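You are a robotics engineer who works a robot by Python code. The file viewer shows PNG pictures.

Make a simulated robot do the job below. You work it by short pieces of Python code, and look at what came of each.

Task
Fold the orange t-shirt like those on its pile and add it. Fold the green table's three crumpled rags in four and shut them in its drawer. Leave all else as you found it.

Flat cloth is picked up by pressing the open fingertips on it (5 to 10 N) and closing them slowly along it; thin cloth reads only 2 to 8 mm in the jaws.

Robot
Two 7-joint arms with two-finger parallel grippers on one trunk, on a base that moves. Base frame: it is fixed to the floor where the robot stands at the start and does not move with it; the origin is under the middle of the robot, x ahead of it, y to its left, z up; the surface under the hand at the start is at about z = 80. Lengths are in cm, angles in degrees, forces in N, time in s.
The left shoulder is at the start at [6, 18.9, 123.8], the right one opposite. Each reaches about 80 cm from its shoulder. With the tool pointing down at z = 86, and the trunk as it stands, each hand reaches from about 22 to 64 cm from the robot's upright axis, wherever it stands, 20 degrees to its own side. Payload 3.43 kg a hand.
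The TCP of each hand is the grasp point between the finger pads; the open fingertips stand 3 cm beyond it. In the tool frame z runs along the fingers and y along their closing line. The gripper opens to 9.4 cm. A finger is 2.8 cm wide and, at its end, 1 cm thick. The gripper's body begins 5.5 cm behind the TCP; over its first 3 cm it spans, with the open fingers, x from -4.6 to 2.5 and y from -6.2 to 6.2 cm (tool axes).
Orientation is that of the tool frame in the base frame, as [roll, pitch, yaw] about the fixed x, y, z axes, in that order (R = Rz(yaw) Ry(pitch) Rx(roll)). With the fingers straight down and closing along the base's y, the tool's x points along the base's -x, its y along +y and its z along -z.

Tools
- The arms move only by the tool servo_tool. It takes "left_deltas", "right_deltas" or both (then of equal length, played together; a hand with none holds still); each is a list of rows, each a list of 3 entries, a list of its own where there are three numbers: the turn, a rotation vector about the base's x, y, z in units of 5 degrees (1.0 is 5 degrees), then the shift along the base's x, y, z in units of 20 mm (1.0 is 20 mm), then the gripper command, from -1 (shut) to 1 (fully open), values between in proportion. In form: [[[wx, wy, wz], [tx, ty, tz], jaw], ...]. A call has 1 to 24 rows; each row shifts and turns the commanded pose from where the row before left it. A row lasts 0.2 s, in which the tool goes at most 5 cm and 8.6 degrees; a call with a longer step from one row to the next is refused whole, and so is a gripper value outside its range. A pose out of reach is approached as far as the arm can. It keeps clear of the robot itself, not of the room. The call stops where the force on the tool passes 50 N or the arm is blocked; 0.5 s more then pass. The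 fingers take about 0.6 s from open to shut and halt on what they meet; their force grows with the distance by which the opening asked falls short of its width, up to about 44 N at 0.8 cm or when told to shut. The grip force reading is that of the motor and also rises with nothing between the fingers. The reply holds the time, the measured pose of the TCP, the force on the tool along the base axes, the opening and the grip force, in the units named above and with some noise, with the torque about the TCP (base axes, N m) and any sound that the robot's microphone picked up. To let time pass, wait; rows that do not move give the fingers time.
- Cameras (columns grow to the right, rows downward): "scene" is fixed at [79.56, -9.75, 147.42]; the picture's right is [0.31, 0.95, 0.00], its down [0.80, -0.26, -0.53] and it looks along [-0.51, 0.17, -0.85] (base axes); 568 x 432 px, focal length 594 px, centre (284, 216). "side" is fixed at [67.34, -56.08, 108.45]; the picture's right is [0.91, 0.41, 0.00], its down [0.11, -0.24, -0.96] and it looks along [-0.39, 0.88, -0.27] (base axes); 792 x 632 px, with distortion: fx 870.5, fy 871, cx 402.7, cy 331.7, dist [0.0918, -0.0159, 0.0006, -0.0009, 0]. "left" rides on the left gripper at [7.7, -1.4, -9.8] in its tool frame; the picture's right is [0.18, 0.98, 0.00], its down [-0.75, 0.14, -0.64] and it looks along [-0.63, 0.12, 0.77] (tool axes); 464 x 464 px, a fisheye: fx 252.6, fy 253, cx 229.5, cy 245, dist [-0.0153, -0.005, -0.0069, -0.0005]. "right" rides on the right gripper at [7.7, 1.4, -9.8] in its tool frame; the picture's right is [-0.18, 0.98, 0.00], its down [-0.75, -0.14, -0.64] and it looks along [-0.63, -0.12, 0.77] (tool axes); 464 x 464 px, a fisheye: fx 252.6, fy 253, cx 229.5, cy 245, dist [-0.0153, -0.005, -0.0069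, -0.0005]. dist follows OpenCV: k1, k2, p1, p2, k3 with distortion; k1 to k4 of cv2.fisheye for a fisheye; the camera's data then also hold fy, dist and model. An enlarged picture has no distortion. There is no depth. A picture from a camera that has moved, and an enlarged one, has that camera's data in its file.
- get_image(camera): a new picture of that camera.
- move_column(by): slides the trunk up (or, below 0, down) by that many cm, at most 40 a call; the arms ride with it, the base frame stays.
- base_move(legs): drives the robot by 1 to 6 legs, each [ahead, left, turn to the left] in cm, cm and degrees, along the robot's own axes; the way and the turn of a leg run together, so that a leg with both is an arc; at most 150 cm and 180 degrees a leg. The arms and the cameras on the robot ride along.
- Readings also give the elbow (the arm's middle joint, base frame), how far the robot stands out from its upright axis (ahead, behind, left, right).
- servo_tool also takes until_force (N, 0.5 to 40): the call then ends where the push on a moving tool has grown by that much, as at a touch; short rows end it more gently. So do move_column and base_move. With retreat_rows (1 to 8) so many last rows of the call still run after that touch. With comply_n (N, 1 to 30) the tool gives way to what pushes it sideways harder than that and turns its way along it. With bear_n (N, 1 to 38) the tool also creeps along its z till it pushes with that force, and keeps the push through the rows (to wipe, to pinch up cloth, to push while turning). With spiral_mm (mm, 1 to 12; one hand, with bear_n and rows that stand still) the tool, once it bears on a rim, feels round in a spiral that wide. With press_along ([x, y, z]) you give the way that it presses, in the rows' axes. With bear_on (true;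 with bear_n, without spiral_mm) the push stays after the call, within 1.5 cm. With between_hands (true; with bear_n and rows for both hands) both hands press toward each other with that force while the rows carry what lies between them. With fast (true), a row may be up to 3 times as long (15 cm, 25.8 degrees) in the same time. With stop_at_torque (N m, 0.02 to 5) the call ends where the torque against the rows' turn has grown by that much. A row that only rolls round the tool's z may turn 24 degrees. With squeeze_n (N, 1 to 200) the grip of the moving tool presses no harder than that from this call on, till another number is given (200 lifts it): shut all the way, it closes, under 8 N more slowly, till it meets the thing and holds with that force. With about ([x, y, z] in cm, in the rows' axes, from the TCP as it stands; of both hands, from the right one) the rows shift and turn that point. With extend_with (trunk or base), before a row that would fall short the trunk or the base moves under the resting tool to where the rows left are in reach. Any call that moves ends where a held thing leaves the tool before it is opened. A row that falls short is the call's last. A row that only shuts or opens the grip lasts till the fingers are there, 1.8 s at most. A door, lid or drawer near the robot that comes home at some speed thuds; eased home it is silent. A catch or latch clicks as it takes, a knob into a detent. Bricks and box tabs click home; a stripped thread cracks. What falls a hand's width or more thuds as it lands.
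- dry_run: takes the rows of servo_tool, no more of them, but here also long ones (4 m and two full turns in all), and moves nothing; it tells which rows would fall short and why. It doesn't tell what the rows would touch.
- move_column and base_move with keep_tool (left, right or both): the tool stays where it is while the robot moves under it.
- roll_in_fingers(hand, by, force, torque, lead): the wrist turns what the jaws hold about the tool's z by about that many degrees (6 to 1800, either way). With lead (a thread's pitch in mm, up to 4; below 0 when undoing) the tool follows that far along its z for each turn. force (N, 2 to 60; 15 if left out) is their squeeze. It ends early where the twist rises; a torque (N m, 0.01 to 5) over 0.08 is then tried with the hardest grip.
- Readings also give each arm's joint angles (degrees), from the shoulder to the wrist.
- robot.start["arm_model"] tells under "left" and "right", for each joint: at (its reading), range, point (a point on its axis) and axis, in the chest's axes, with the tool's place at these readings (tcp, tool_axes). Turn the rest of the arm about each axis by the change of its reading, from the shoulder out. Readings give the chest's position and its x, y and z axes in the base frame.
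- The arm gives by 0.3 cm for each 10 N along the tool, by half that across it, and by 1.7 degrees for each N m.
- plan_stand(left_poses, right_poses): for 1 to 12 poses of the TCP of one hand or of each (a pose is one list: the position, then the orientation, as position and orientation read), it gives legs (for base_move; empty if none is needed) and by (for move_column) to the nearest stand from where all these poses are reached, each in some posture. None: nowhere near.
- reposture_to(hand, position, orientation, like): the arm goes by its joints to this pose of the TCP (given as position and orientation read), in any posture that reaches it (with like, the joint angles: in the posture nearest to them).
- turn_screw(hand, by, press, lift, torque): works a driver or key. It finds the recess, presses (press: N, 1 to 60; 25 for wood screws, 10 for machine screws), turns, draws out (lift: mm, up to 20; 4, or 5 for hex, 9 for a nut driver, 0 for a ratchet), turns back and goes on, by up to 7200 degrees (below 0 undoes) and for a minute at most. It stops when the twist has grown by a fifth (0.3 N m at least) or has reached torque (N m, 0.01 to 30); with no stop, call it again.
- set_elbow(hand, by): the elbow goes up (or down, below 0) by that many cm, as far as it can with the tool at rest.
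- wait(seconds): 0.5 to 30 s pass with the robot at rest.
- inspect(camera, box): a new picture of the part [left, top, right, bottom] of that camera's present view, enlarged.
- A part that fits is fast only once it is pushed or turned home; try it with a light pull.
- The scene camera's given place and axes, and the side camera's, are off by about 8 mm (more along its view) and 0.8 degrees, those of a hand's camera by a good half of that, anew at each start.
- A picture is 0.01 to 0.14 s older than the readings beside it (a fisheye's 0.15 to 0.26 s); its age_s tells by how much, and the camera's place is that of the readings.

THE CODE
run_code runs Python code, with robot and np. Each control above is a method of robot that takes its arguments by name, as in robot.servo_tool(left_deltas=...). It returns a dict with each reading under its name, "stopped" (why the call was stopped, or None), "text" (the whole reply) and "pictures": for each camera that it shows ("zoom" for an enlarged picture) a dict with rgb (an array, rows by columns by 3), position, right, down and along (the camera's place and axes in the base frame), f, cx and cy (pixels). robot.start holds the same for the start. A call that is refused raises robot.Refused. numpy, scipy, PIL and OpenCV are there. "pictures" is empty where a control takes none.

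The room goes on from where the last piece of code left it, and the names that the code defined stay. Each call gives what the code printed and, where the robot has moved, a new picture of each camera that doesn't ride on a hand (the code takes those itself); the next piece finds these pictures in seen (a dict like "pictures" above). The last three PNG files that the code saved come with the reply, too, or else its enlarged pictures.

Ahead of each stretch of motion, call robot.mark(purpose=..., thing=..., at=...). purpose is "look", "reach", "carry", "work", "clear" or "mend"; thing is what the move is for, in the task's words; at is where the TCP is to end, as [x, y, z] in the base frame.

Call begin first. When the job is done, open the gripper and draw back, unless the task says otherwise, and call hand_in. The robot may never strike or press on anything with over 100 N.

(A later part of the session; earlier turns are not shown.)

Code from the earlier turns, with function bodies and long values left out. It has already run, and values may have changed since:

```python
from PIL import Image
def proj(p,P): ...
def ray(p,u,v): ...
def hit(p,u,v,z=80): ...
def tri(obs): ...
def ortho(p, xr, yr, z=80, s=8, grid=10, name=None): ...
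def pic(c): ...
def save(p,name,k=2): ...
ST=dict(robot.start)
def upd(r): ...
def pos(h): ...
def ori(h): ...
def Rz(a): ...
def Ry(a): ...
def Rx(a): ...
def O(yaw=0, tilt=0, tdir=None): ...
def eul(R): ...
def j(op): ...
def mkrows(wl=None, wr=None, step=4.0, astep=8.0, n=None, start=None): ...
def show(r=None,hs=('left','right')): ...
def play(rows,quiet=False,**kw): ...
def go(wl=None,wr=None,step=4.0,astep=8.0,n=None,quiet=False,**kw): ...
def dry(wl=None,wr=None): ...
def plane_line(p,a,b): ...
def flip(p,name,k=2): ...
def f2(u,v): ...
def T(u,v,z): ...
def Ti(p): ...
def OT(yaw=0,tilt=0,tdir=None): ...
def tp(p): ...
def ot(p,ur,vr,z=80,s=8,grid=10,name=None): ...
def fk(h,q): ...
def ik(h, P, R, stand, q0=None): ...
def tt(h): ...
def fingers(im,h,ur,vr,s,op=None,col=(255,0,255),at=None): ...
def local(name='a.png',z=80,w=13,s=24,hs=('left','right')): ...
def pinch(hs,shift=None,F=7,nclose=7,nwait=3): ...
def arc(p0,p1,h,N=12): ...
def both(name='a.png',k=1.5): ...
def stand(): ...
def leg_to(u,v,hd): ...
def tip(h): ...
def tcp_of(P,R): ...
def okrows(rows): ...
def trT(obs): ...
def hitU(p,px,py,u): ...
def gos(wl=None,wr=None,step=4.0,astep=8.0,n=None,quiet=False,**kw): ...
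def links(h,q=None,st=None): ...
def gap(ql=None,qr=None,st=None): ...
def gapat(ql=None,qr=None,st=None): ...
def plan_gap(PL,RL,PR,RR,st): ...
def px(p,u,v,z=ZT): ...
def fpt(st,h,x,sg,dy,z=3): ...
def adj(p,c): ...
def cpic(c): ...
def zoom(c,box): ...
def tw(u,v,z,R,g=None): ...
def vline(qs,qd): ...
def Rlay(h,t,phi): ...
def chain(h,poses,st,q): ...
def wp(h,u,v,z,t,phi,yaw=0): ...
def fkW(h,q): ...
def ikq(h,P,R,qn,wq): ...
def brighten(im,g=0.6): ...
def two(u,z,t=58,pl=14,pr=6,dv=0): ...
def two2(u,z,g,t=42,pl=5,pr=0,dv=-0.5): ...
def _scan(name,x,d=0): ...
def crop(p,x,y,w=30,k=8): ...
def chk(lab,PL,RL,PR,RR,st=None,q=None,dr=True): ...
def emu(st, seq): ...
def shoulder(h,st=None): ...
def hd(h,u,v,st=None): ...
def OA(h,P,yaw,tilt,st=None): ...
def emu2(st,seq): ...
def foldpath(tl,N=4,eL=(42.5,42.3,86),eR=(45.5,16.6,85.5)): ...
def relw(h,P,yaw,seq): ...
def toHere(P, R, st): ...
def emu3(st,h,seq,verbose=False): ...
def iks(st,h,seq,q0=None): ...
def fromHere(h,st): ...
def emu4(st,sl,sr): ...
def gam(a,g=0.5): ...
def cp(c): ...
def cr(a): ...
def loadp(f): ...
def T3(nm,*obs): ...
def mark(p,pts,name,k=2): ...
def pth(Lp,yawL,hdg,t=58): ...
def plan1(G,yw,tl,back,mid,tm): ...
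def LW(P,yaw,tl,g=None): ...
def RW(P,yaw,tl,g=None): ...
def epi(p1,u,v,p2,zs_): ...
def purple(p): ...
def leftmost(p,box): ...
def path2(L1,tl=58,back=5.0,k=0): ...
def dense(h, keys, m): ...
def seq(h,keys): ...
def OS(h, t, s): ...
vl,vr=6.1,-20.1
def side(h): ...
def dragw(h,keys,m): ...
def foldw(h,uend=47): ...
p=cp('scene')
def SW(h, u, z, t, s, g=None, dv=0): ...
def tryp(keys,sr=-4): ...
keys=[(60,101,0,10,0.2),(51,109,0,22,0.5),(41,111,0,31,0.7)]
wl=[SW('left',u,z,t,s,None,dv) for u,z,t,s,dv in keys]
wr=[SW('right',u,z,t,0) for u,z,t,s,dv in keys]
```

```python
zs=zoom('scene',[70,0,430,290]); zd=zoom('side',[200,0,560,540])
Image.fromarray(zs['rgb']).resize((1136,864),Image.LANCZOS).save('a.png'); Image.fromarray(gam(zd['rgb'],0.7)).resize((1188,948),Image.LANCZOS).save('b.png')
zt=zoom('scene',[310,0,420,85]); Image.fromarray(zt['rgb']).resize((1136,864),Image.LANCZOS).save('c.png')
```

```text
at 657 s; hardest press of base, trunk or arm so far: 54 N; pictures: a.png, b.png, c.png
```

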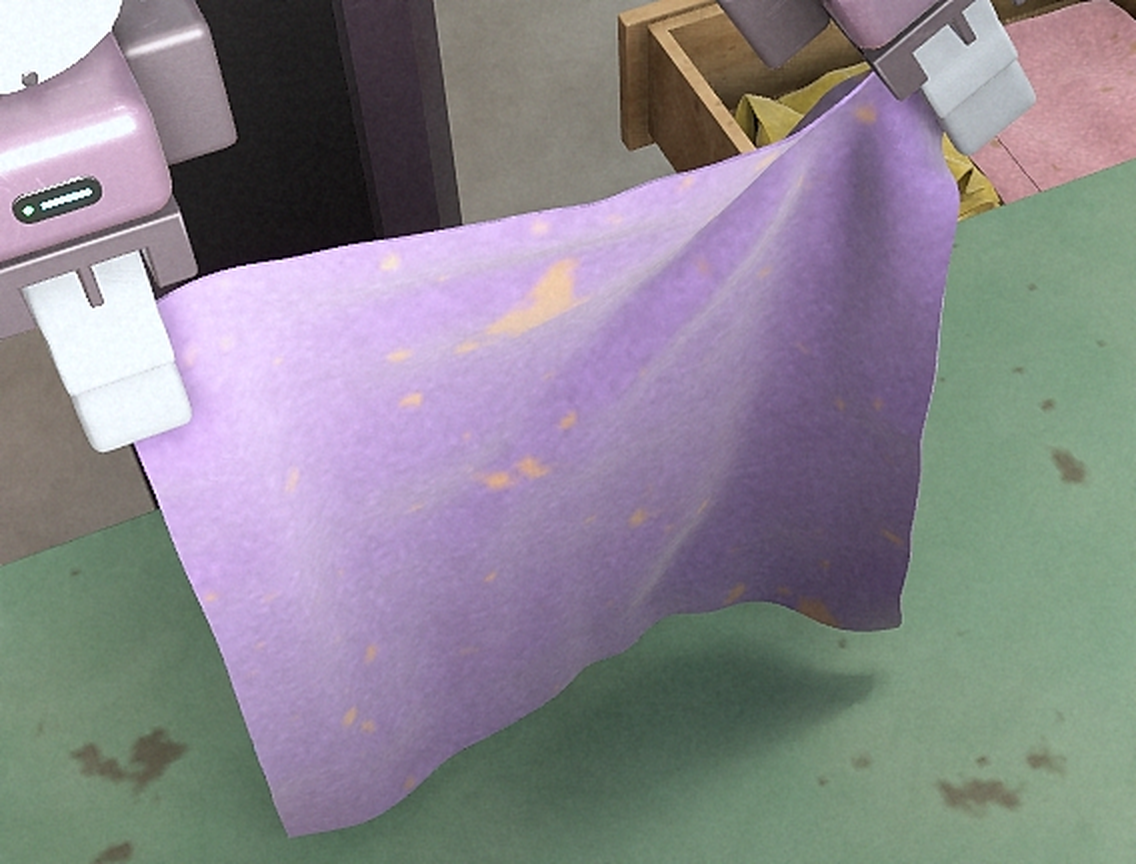

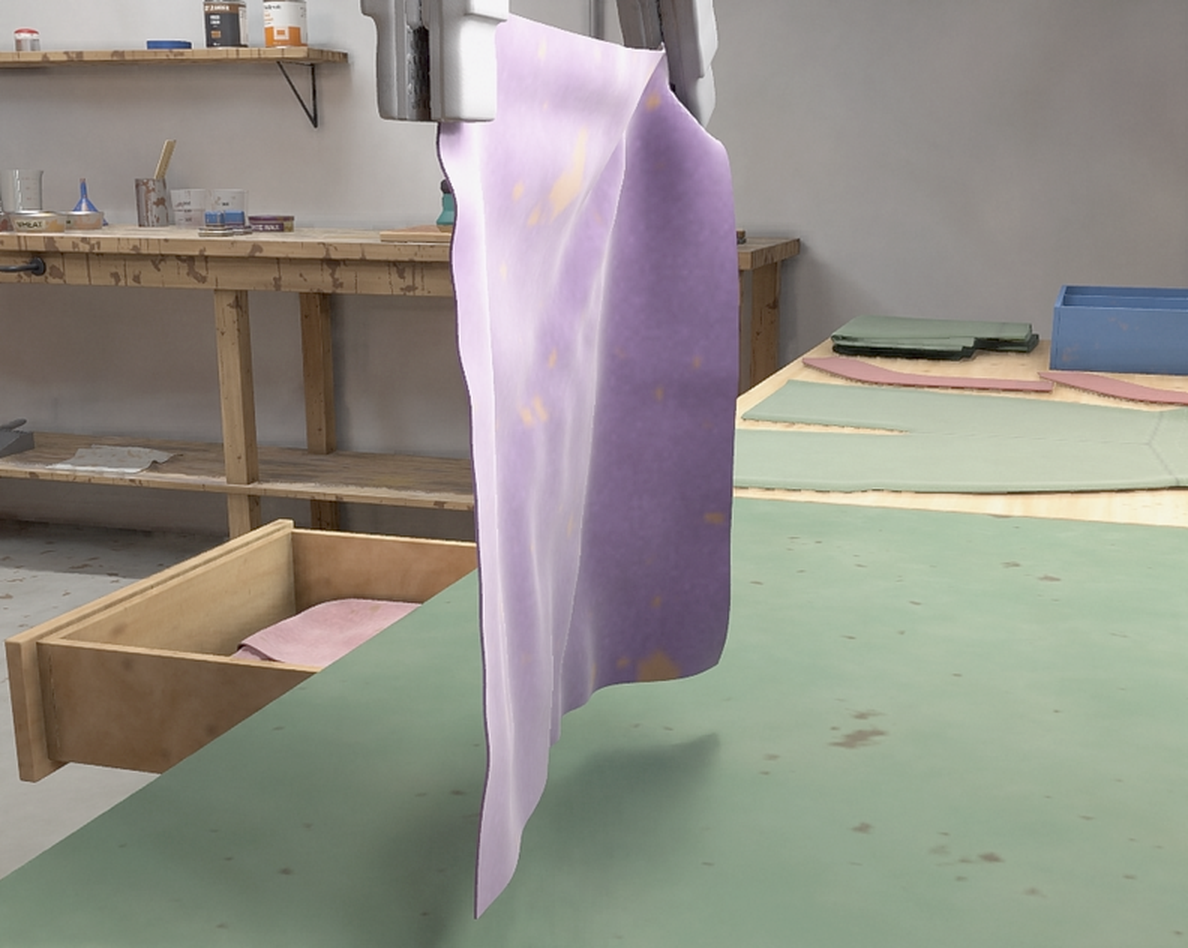

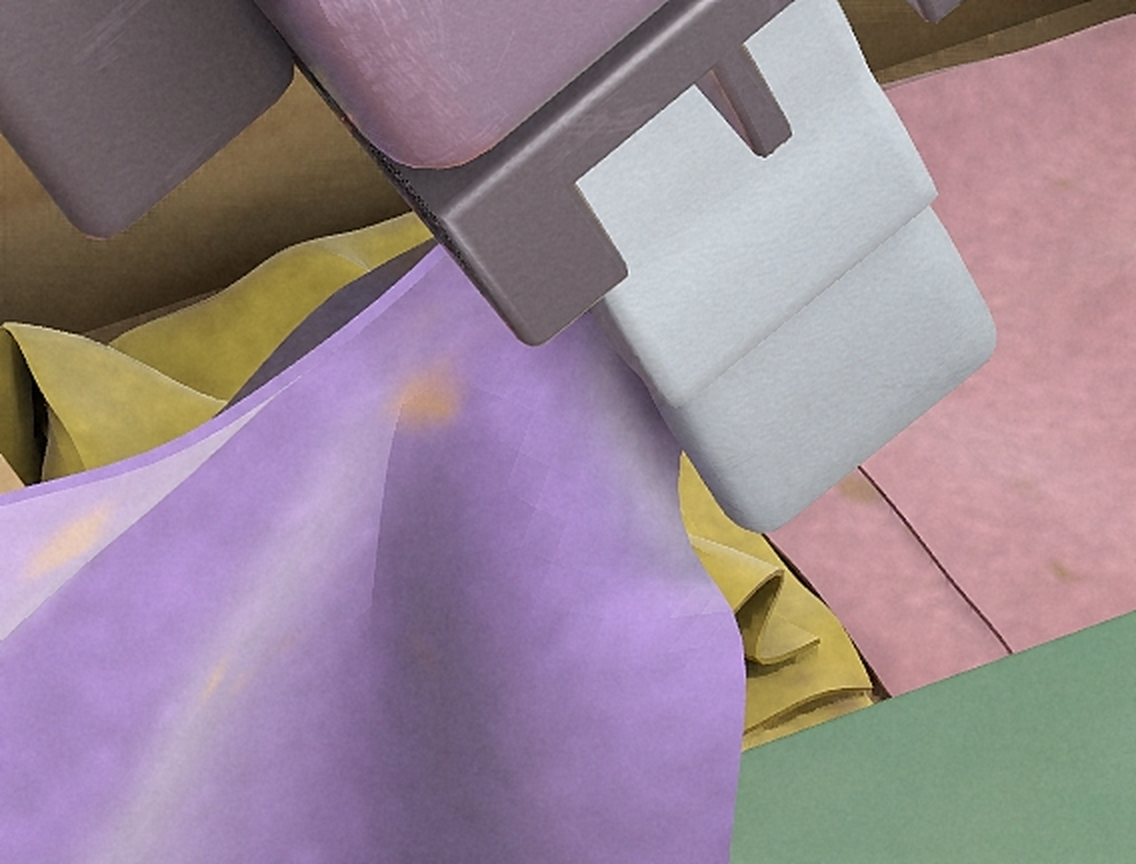

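```python
for nm,a,b in(('A',(901,625),(722,662)),('D',(289,836),(477,918)),('bulge',(958,200),(727,150)),('stain',(540,300),(568,185))):
    X,e=tri([(zs,a[0]/2,a[1]/2),(zd,b[0]/1.5,b[1]/1.5)]); print(nm,Ti(X).round(1),np.round(e,2))
print(Ti(tip('left')),Ti(tip('right')))
vl=6.8
_=tryp([(42,109,0,42),(46,105.5,0,42),(55,99.5,0,42),(62,93.5,8,40),(58,93.5,12,42),(52,91.5,15,42),(47,88,18,42),(44,84.5,20,42)],sr=-6)
```

```text
A [43.5  6.6 83.4] [0.14 0.14]
D [ 41.4 -20.8  82.7] [0.26 0.26]
bulge [ 43.4   6.  108.3] [0.16 0.16]
stain [ 40.3  -7.1 107. ] [0.14 0.14]
[ 40.89246081   7.76185333 109.37312031] [ 40.91612642 -20.09213482 109.04001828]
(42, 109, 0, 42) 0.1 [-34.  27.  54.  81. -45.  53. -18.] 0.0 [-12.  27.  30. 115.   0.   8. -78.] 12.0
(46, 105.5, 0, 42) 0.0 [-30.  45.  39.  80. -48.  52. -18.] 0.4 [-10.  36.  29. 106.  -1.   8. -78.] 13.0
(55, 99.5, 0, 42) 0.6 [-25.  86. -12.  84. -49.  53. -26.] 1.3 [ -8.  54.  24.  84.  -2.  14. -79.] 12.9
(62, 93.5, 8, 40) 1.0 [-22. 101. -12.  59. -51.  53. -28.] 0.1 [ -7.  74.  18.  62.  -4.  18. -79.] 13.9
(58, 93.5, 12, 42) 0.5 [-25.  95.  -6.  66. -56.  52. -15.] 0.0 [  -5.   64.   29.   72.   59.    6. -143.] 14.0
(52, 91.5, 15, 42) 0.0 [-29.  97. -13.  86. -69.  47.   9.] 0.3 [  -6.   45.   74.   46.   87.    4. -170.] 14.3
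(47, 88, 18, 42) 0.3 [-34.  99.  -7.  87. -74.  45.  23.] 1.6 [  -8.   45.   93.   27.   88.    3. -170.] 13.4
(44, 84.5, 20, 42) 0.0 [-37. 104.  -3.  83. -78.  45.  34.] 3.1 [  -9.   55.   93.   19.   89.    3. -170.] 13.9
left hand would fall short: row 3, 4 (row 3: joint 6 at its end (1 is at the shoulder); short by 0.5 cm and 0.0 degrees; another posture of the arm reaches the last pose; with extend_with the robot looks for a place from which the rows are in reach)
right hand would fall short: row 7, 8 (row 7: joint 3, 7 at its end (1 is at the shoulder); short by 2.7 cm and 2.0 degrees; another posture of the arm reaches the last pose; with extend_with the robot looks for a place from which the rows are in reach)
False
at 659 s; hardest press of base, trunk or arm so far: 54 N; pictures: scene, side
```

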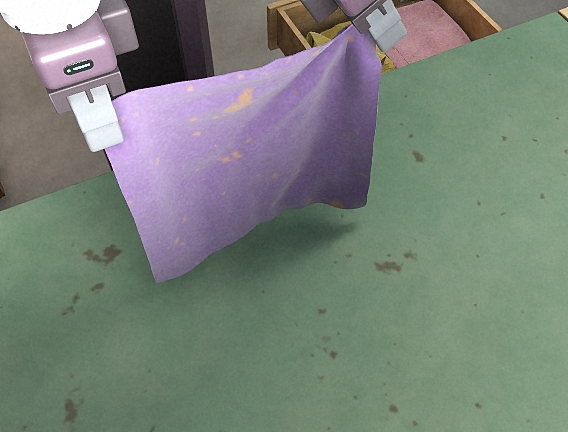

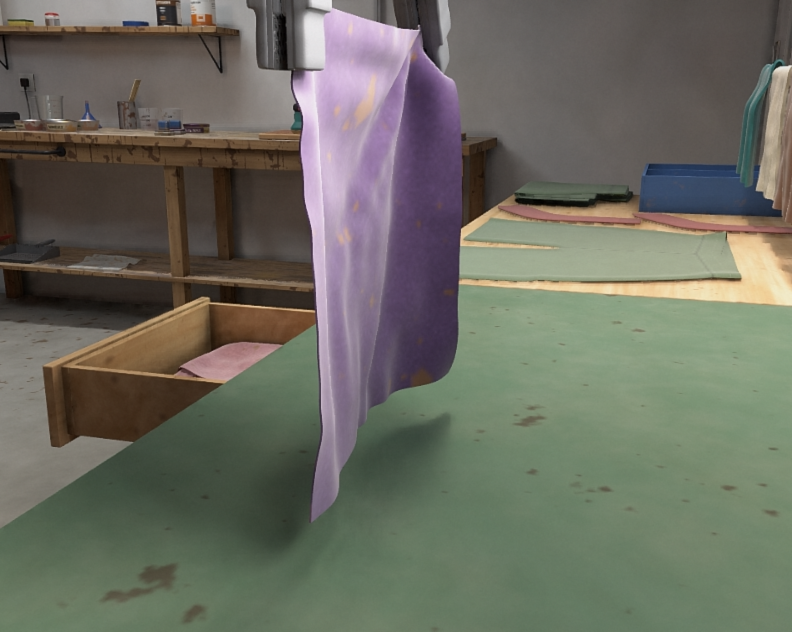

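```python
vl=6.9
keys=[(43,109,0,34),(48,105,0,35),(56,99,2,35),(64,92.5,7,35)]
wl=[SW('left',u,z,t,s) for u,z,t,s in keys]; wr=[SW('right',u,z,0,0) for u,z,t,s in keys]
robot.mark(purpose='work',thing='purple rag',at=np.round(wr[-1][0],1).tolist())
gos(wl,wr,step=2.5)
print(ST['left_joint angles'],ST['right_joint angles'],gap())
p=cp('scene'); ot(p,(30,75),(-32,16),z=80.3,s=18,grid=5,name='a.png'); both('c.png')
```

```text
left hand would fall short: row 14 (row 14: joint 6 at its end (1 is at the shoulder); short by 1.6 cm and 1.0 degrees; another posture of the arm reaches the last pose; with extend_with the robot looks for a place from which the rows are in reach)
Traceback (most recent call last):
  File "code274", line 5, in <module>
    gos(wl,wr,step=2.5)
    ~~~^^^^^^^^^^^^^^^^
  File "code42", line 5, in gos
    if not okrows(rows): raise RuntimeError('out of reach; not moved')
                         ^^^^^^^^^^^^^^^^^^^^^^^^^^^^^^^^^^^^^^^^^^^^^
RuntimeError: out of reach; not moved
at 659 s; hardest press of base, trunk or arm so far: 54 N; pictures: scene, side
```

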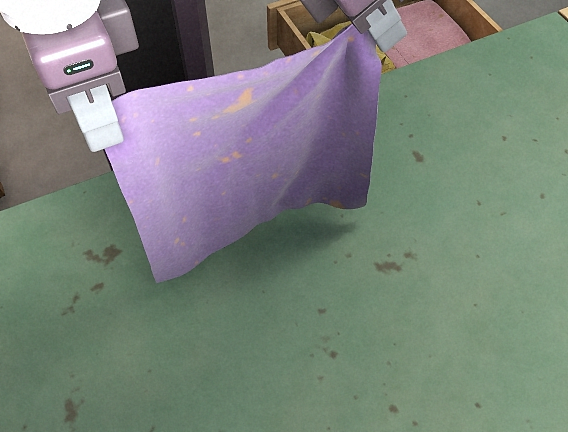

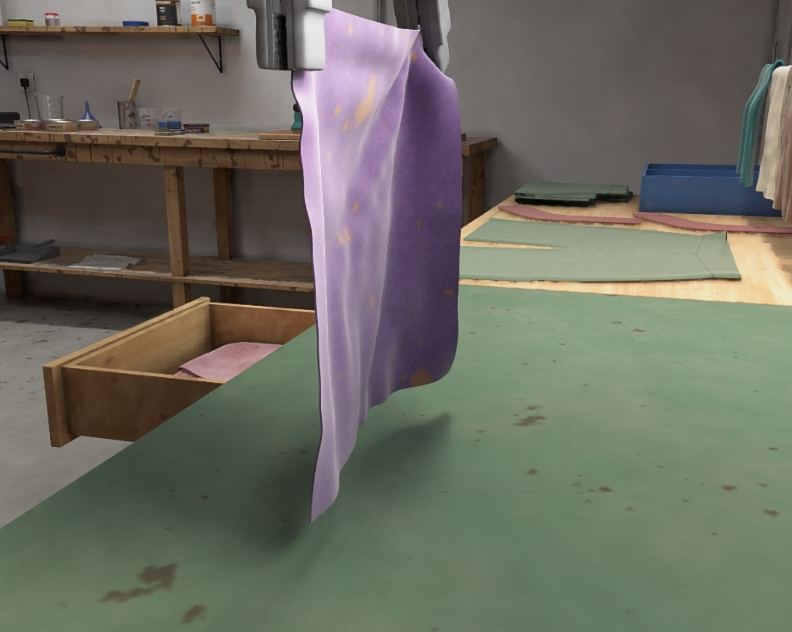

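```python
keys=[(43,109,0,34),(48,104.5,0,35),(55.5,98.5,4,35),(63,92,12,34)]
wl=[SW('left',u,z,t,s) for u,z,t,s in keys]; wr=[SW('right',u,z,0,0) for u,z,t,s in keys]
robot.mark(purpose='work',thing='purple rag',at=np.round(wr[-1][0],1).tolist())
gos(wl,wr,step=2.5)
print(ST['left_joint angles'],ST['right_joint angles'],gap())
p=cp('scene'); ot(p,(30,75),(-32,16),z=80.3,s=18,grid=5,name='a.png'); both('c.png')
```

```text
left [61.5 14.4 92.8] [166. -34. 105.] F [-1.7, -0.8, -0.2] op 0.63 g 43.9
right [ 65.1 -11.8  93. ] [180.  -0. -82.] F [-0.2, 0.3, 0.4] op 0.59 g 44.2
stopped: None | t 661.8 base [8.16, -6.64, 8.4] chest z 136.39
[-20.5, 86.8, 25.8, 27.3, -47.6, 53.0, -33.0] [-6.5, 83.5, 10.6, 50.2, -0.4, 35.7, -82.3] 15.3
at 662 s; hardest press of base, trunk or arm so far: 54 N; pictures: scene, side, a.png, c.png
```

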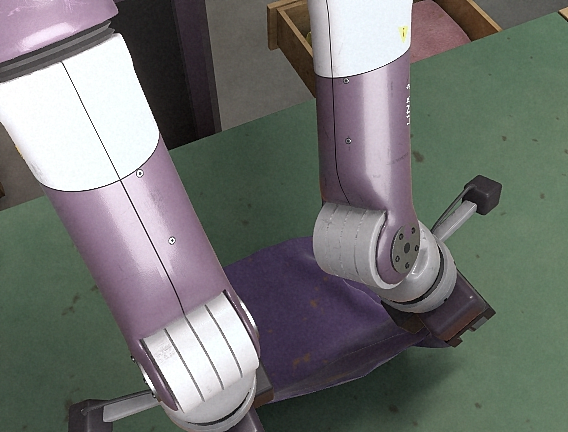

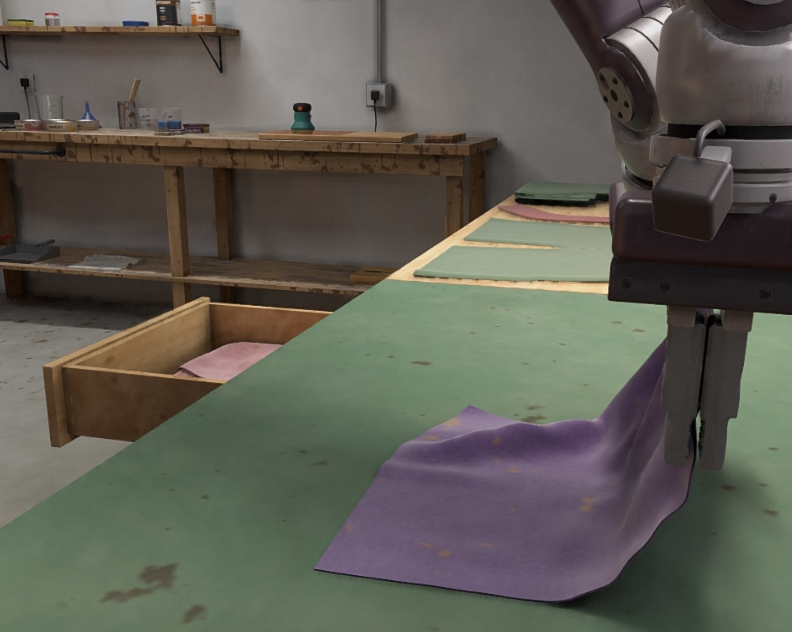

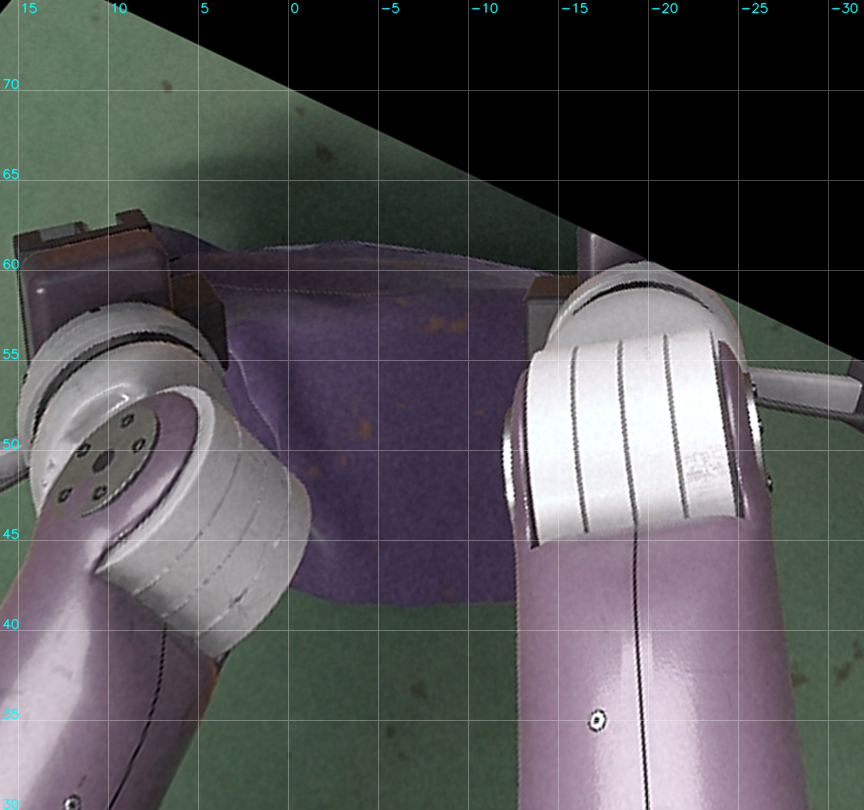

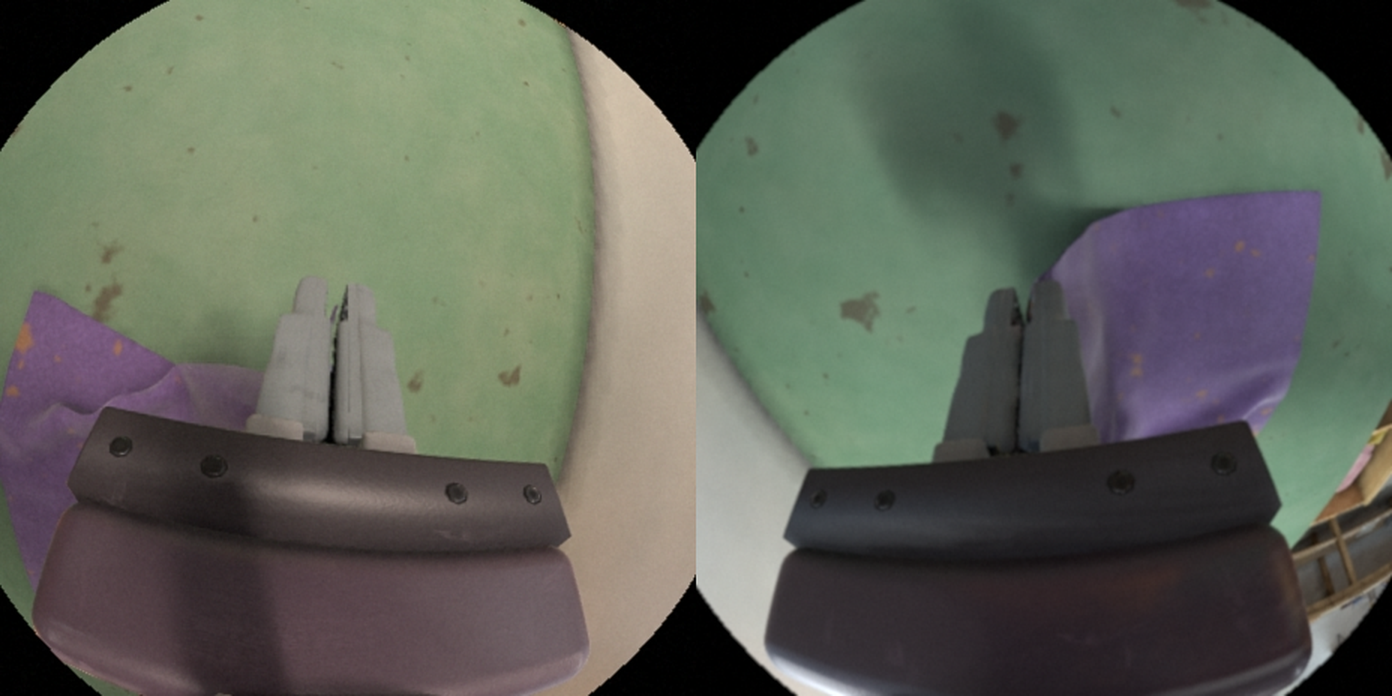

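```python
def lay_keys(ue):
    kl=[(66,88.5,18,28),(ue-1.5,85.8,22,22),(ue,84,24,18)]
    wl=[SW('left',u,z,t,s) for u,z,t,s in kl]
    wr=[]
    for (u,z,_,_),t in zip(kl,(6,12,16)):
        R=OA('right',(u,vr),90,t); wr.append((tcp_of(T(u,vr,z)+R.apply([0,0,2.]),R),R,None))
    return wl,wr
for ue in (70,):
    wl,wr=lay_keys(ue); print(okrows(mkrows(wl,wr,2.5)))
    for cz in (136.4,130,126):
        st=stand(); st[3]=cz; q=[None,None]
        for a,b in zip(wl,wr): chk(str(cz),Ti(a[0]+a[1].apply([0,0,3])),a[1],Ti(b[0]+b[1].apply([0,0,3])),b[1],st=st,q=q)
print(Ti(hit(cp('side'),469,405,80.3)),Ti(hit(cp('side'),315,569,80.3)),ST['stands out'])
```

```text
left hand would fall short: row 4, 5 (row 4: the arm would meet the robot's body; short by 0.9 cm and 2.0 degrees; the last pose is in reach with the trunk moved by -15.0 cm; with extend_with the robot looks for a place from which the rows are in reach)
right hand would fall short: row 5 (row 5: the arm is stretched; short by 2.1 cm and 3.0 degrees; the last pose is in reach with the trunk moved by -15.0 cm; with extend_with the robot looks for a place from which the rows are in reach)
False
136.4 0.0 [-18. 100.  17.  19. -47.  46. -35.] 0.0 [ -6.  93.  18.  25.  -0.  38. -83.] 17.5
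136.4 0.0 [-15. 120.  -7.  17. -42.  42. -42.] 0.0 [ -6. 113.  -8.  30.  -0.  34. -83.] 19.7
136.4 0.9 [-13. 124. -12.  20. -41.  35. -42.] 0.7 [ -6. 122. -12.  20.  -0.  33. -84.] 21.6
130 0.0 [-18.  77.  36.  25. -48.  45. -33.] 0.0 [ -6.  81.   9.  52.  -0.  32. -83.] 17.6
130 0.0 [-15.  85.  30.  22. -47.  38. -34.] 0.4 [ -6.  87.   8.  48.  -0.  25. -83.] 19.7
130 0.0 [-14.  92.  25.  17. -44.  34. -39.] 0.0 [ -6.  95.   4.  42.  -0.  24. -84.] 20.4
126 0.0 [-18.  67.  54.   9. -43.  51. -40.] 0.0 [ -6.  75.   6.  61.  -0.  32. -83.] 17.6
126 0.0 [-15.  74.  47.   9. -42.  42. -41.] 0.2 [ -6.  80.   6.  56.  -0.  25. -83.] 19.7
126 0.0 [-14.  81.  43.   6. -39.  38. -45.] 0.0 [ -6.  84.   8.  50.  -0.  23. -84.] 20.5
[44.89514248  8.1360774  80.3       ] [ 42.17096273 -22.04584815  80.3       ] [60.0, 26.0, 27.0, 27.0]
at 664 s; hardest press of base, trunk or arm so far: 54 N; pictures: scene, side
```

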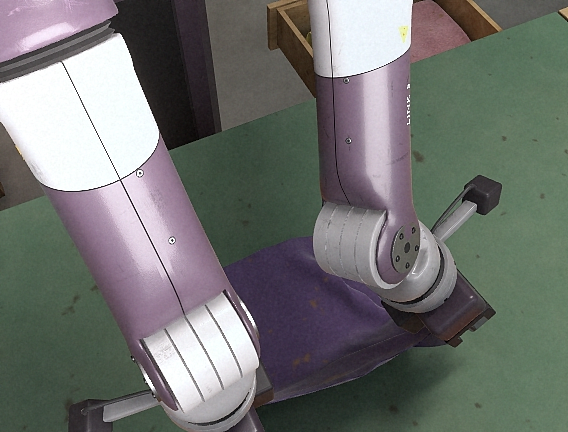

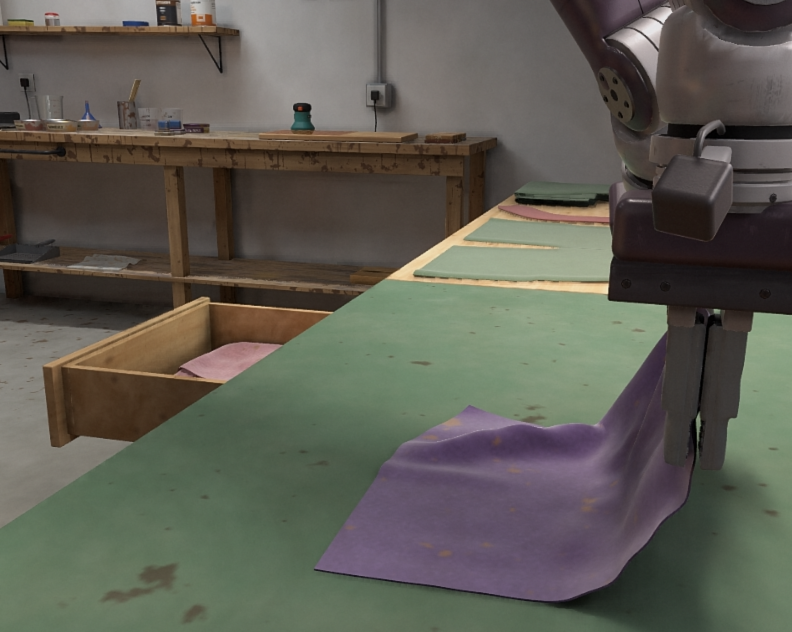

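```python
wl,wr=lay_keys(70)
robot.mark(purpose='work',thing='purple rag',at=np.round(wr[-1][0],1).tolist())
gos(wl[:1],wr[:1],step=2.5)
r=upd(robot.move_column(by=-10,keep_tool='both')); show(r)
gos(wl[1:],wr[1:],step=2)
print(ST['left_joint angles'],ST['right_joint angles'],gap(),Ti(tip('left')),Ti(tip('right')))
p=cp('scene'); ot(p,(30,75),(-32,16),z=80.3,s=18,grid=5,name='a.png'); both('c.png')
```

```text
left [64.3 15.  89.3] [160. -27. 107.] F [-2.8, -0.7, 0.7] op 0.59 g 43.2
right [ 68.  -11.2  89.5] [-174.    1.  -82.] F [-0.3, -0.1, -0.2] op 0.59 g 43.7
stopped: None | t 664.5 base [8.17, -6.64, 8.4] chest z 136.43
left [64.3 15.  89.4] [160. -26. 107.] F [0.6, 0.5, 0.8] op 0.59 g 43.3
right [ 68.  -11.2  89.6] [-174.    1.  -82.] F [-0.3, 0.1, -0.2] op 0.59 g 44.0
stopped: None | t 666.7 base [8.16, -6.64, 8.4] chest z 135.14
left hand would fall short: row 4 (row 4: the arm is stretched; short by 1.2 cm and 2.0 degrees; the last pose is in reach with the trunk moved by -10.0 cm; with extend_with the robot looks for a place from which the rows are in reach)
right hand would fall short: row 4 (row 4: the arm would meet the robot's body; short by 0.3 cm and 0.0 degrees; the last pose is in reach with the trunk moved by -10.0 cm; with extend_with the robot looks for a place from which the rows are in reach)
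Traceback (most recent call last):
  File "code277", line 5, in <module>
    gos(wl[1:],wr[1:],step=2)
    ~~~^^^^^^^^^^^^^^^^^^^^^^
  File "code42", line 5, in gos
    if not okrows(rows): raise RuntimeError('out of reach; not moved')
                         ^^^^^^^^^^^^^^^^^^^^^^^^^^^^^^^^^^^^^^^^^^^^^
RuntimeError: out of reach; not moved
at 667 s; hardest press of base, trunk or arm so far: 54 N; pictures: scene, side
```

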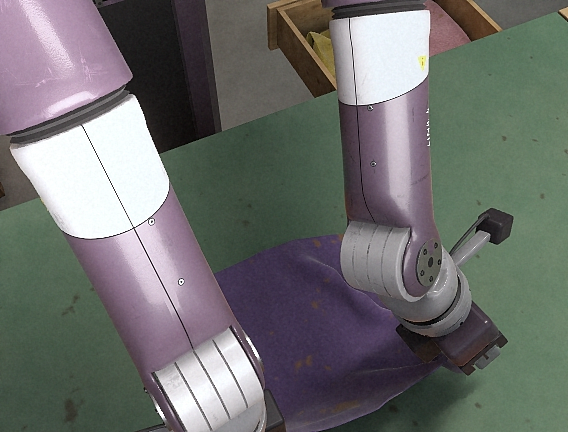

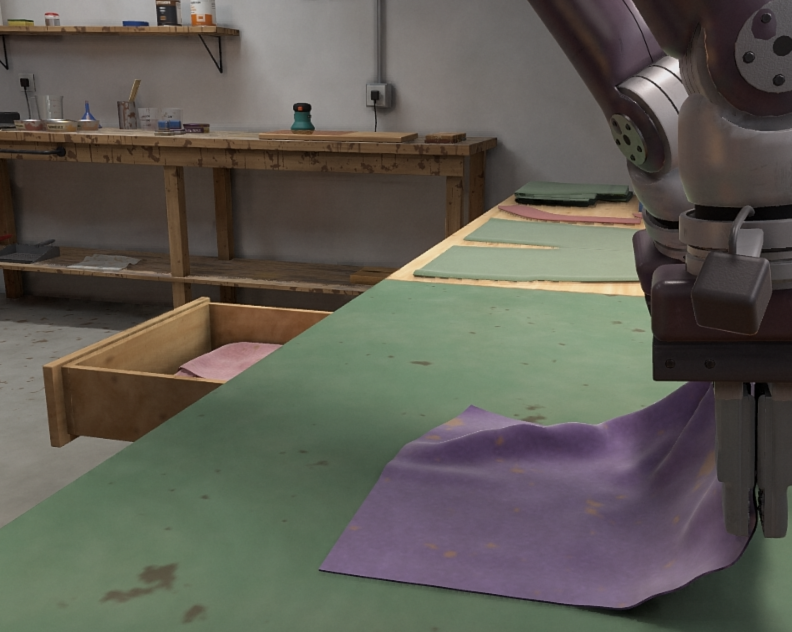

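```python
print(r['text'][-900:]); print(ST['left_joint angles'],ST['right_joint angles'],Ti(tip('left')),Ti(tip('right')))
st=stand(); st[3]-=3.5
def W2(w): return [(Ti(a[0]+a[1].apply([0,0,3])),a[1]) for a in w]
print(emu4(st,W2(wl[1:]),W2(wr[1:])))
```

```text
tation: [159.6, -26.3, 107.2]
left_ft_force: [0.6, 0.5, 0.8]
left_torque: [0.03, -0.08, -0.01]
left_opening: 0.59
left_grasp_force: 43.3
left_joint angles: [-17.8, 92.4, 21.4, 25.2, -49.3, 44.2, -30.9]
left_elbow: [39.6, 8.11, 124.89]
right_position: [67.98, -11.24, 89.65]
right_orientation: [-174.4, 0.7, -82.4]
right_ft_force: [-0.3, 0.1, -0.2]
right_torque: [0.0, -0.02, -0.01]
right_opening: 0.59
right_grasp_force: 44.0
right_joint angles: [-6.2, 93.8, 1.0, 46.9, -0.1, 32.4, -82.9]
right_elbow: [46.9, -16.7, 129.3]
right hand out of reach, approached as far as the arm can: row 1
trunk travel left (down, up): [-92.4, 6.6]
robot x, y, heading: [8.16, -6.64, 8.4]
stands out: [63.0, 26.0, 27.0, 27.0]
chest position: [8.19, -6.73, 135.14]
chest axes: [[0.9893, 0.1462, -0.0029], [-0.1462, 0.9893, 0.0003], [0.0029, 0.0001, 1.0]]
hardest press of base, trunk or arm so far: 54 N
stops so far: 3
[-17.8, 92.4, 21.4, 25.2, -49.3, 44.2, -30.9] [-6.2, 93.8, 1.0, 46.9, -0.1, 32.4, -82.9] [66.52604083  7.86323857 86.87921824] [ 66.22399187 -19.98002382  86.66454062]
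ok
at 670 s; hardest press of base, trunk or arm so far: 54 N; pictures: scene, side
```

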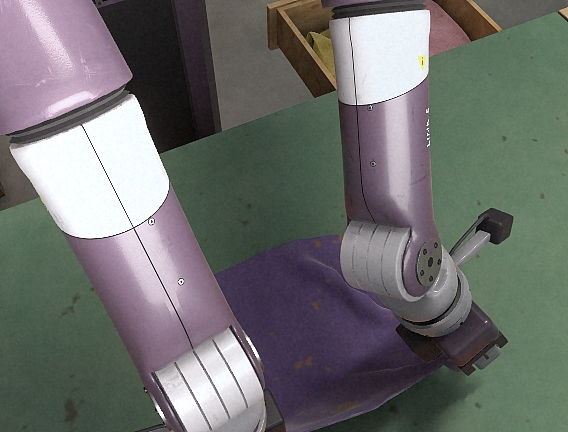

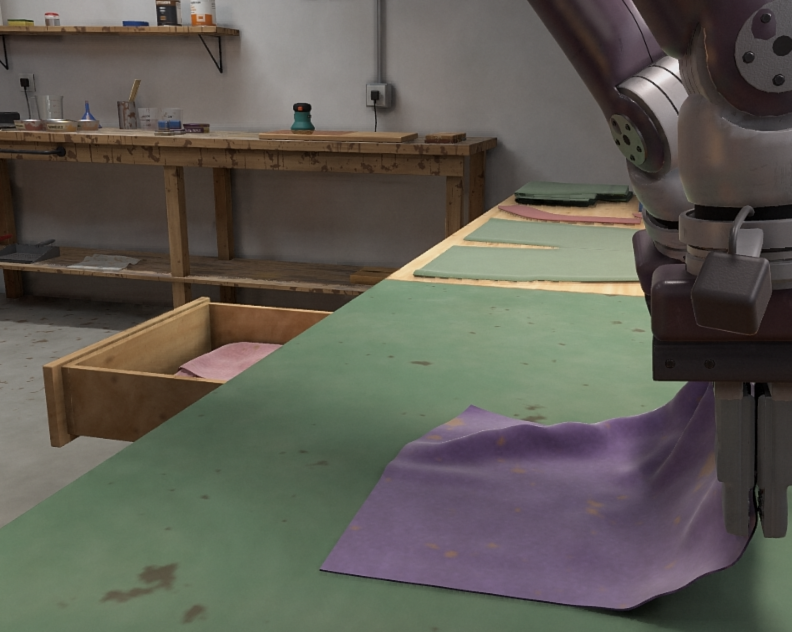

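```python
r=upd(robot.move_column(by=-3.3)); show(r)
gos(wl[2:],wr[2:],step=1.5,astep=4)
print(ST['left_joint angles'],ST['right_joint angles'],gap(),Ti(tip('left')),Ti(tip('right')))
p=cp('scene'); ot(p,(30,75),(-32,16),z=80.3,s=18,grid=5,name='a.png'); both('c.png')
```

```text
left [64.2 15.  86.2] [160. -26. 107.] F [-0.7, -0.3, -0.3] op 0.63 g 44.0
right [ 68.  -11.2  86.4] [-174.    1.  -82.] F [-0.1, -0.2, 0.0] op 0.59 g 43.9
stopped: None | t 673.4 base [8.16, -6.64, 8.4] chest z 131.93
left [68.2 15.7 84.7] [155. -17. 105.] F [-1.1, -0.4, -0.5] op 0.63 g 44.5
right [ 71.8 -10.9  85. ] [-164.    2.  -82.] F [-0.3, -0.1, 0.0] op 0.59 g 44.1
stopped: None | t 674.5 base [8.16, -6.64, 8.4] chest z 131.95
[-13.7, 99.1, 15.6, 21.2, -45.9, 33.0, -36.6] [-5.5, 99.9, -0.3, 40.0, -0.2, 24.0, -83.6] 21.2 [70.77456036  7.56828601 82.12865143] [ 70.57450339 -20.08460501  82.06893117]
at 675 s; hardest press of base, trunk or arm so far: 54 N; pictures: scene, side, a.png, c.png
```

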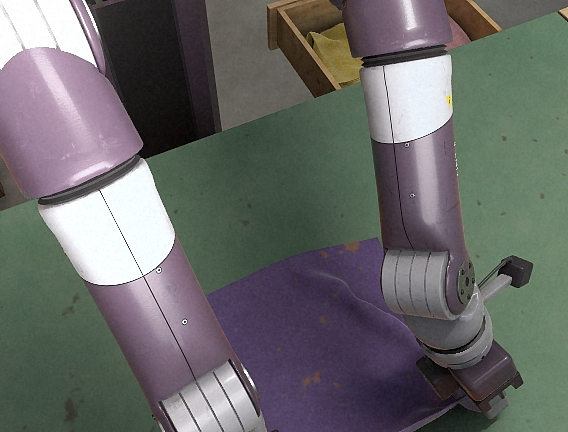

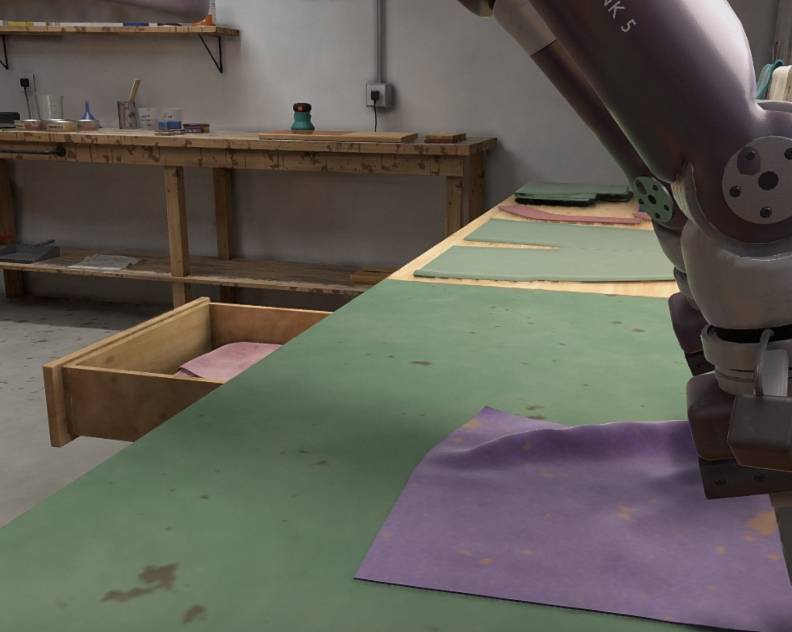

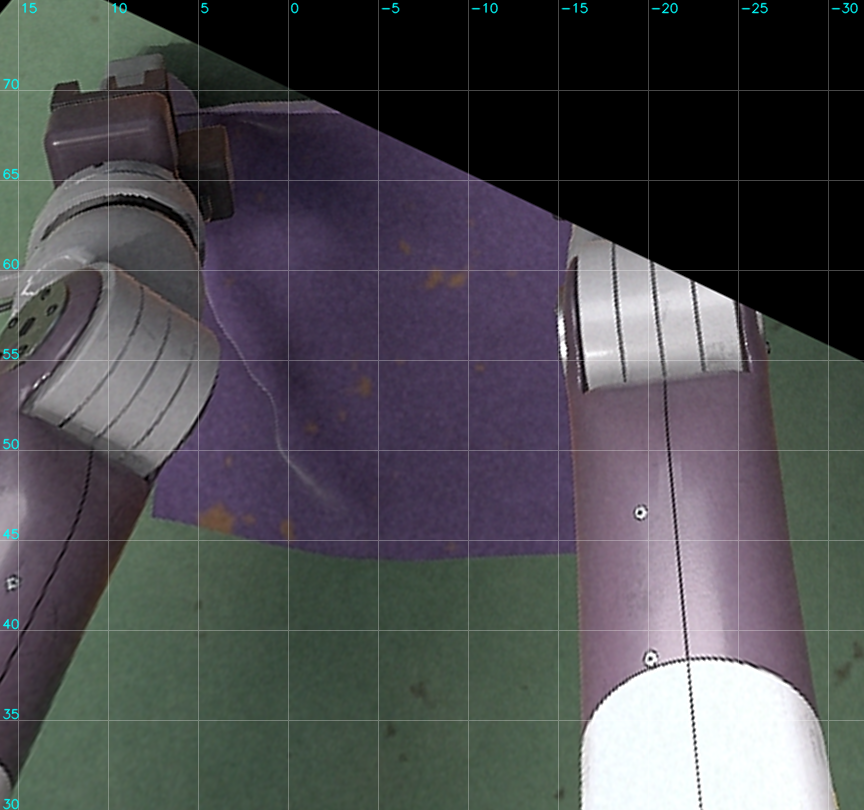

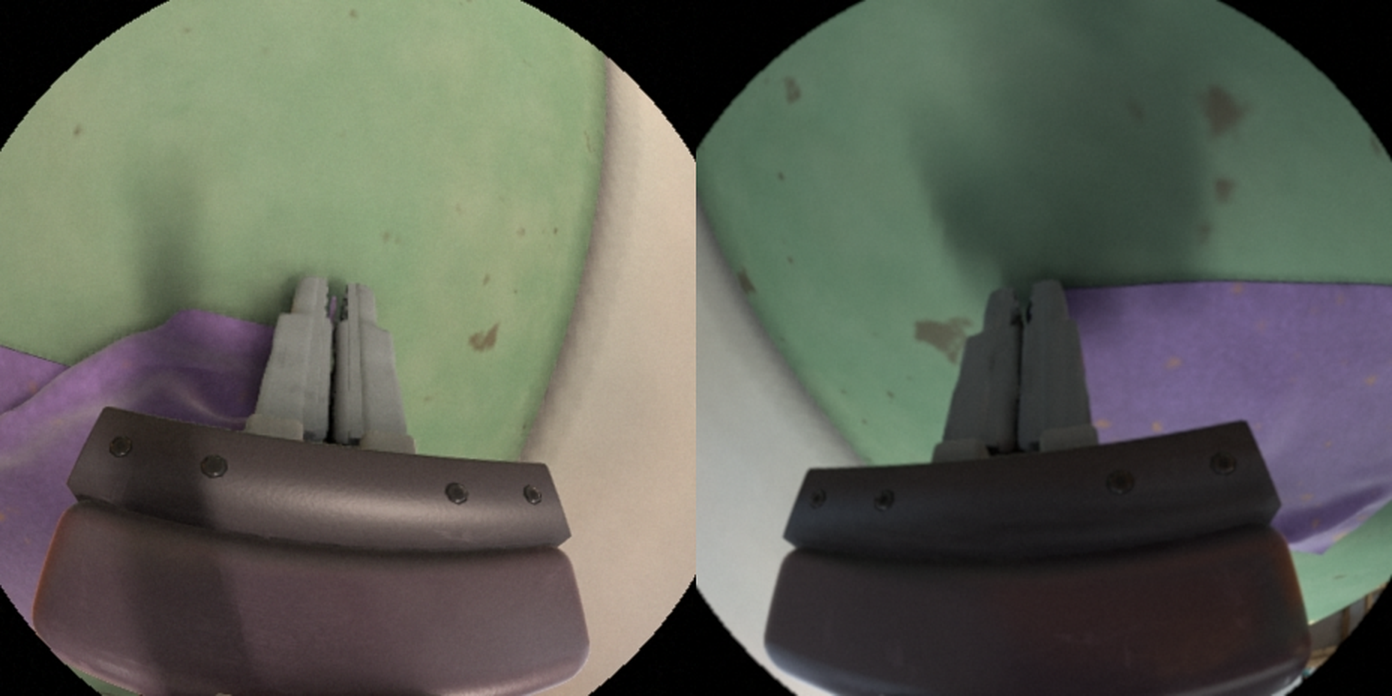

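```python
def RA(u,z,t,g,v=None):
    v=vr if v is None else v; R=OA('right',(u,v),90,t); return tw(u,v,z,R,g)
wl=[tw(71.6,7.8,82.3,OS('left',27,16),j(0.9)),tw(73,7.8,83.2,OS('left',32,14),j(3.2)),tw(71.5,7.6,88.5,OS('left',26,10),j(4)),tw(60,6.5,90,OS('left',0,0),j(5.6))]
wr=[RA(71.3,82.2,19,j(0.9)),RA(72.8,83.1,24,j(3.2)),RA(71.5,88.5,19,j(4)),RA(60,90,0,j(5.6))]
wl[0]=wl[0][:2]+(-1.,); wr[0]=wr[0][:2]+(-1.,)
robot.mark(purpose='clear',thing='purple rag',at=np.round(wr[-1][0],1).tolist())
gos(wl,wr,step=3,astep=7,n=[1,4,1,1])
print(ST['left_joint angles'],ST['right_joint angles'],gap())
p=cp('scene'); ot(p,(35,80),(-32,16),z=80.3,s=18,grid=5,name='a.png'); local('b.png',z=80.3,w=17,s=20); both('c.png')
```

```text
left [58.7 14.2 93. ] [-180.    0.   98.] F [-0.9, 0.0, -0.1] op 5.55 g 0.0
right [ 62.1 -12.1  93. ] [-180.   -0.  -82.] F [-0.1, -0.2, -0.2] op 5.55 g 0.1
stopped: None | t 678.1 base [8.16, -6.64, 8.4] chest z 131.94
[-6.6, 66.7, 22.1, 60.2, 0.4, 31.0, -84.6] [-7.0, 71.1, 10.7, 70.5, -0.3, 27.6, -81.8] 26.6
at 678 s; hardest press of base, trunk or arm so far: 54 N; pictures: scene, side, a.png, b.png, c.png
```

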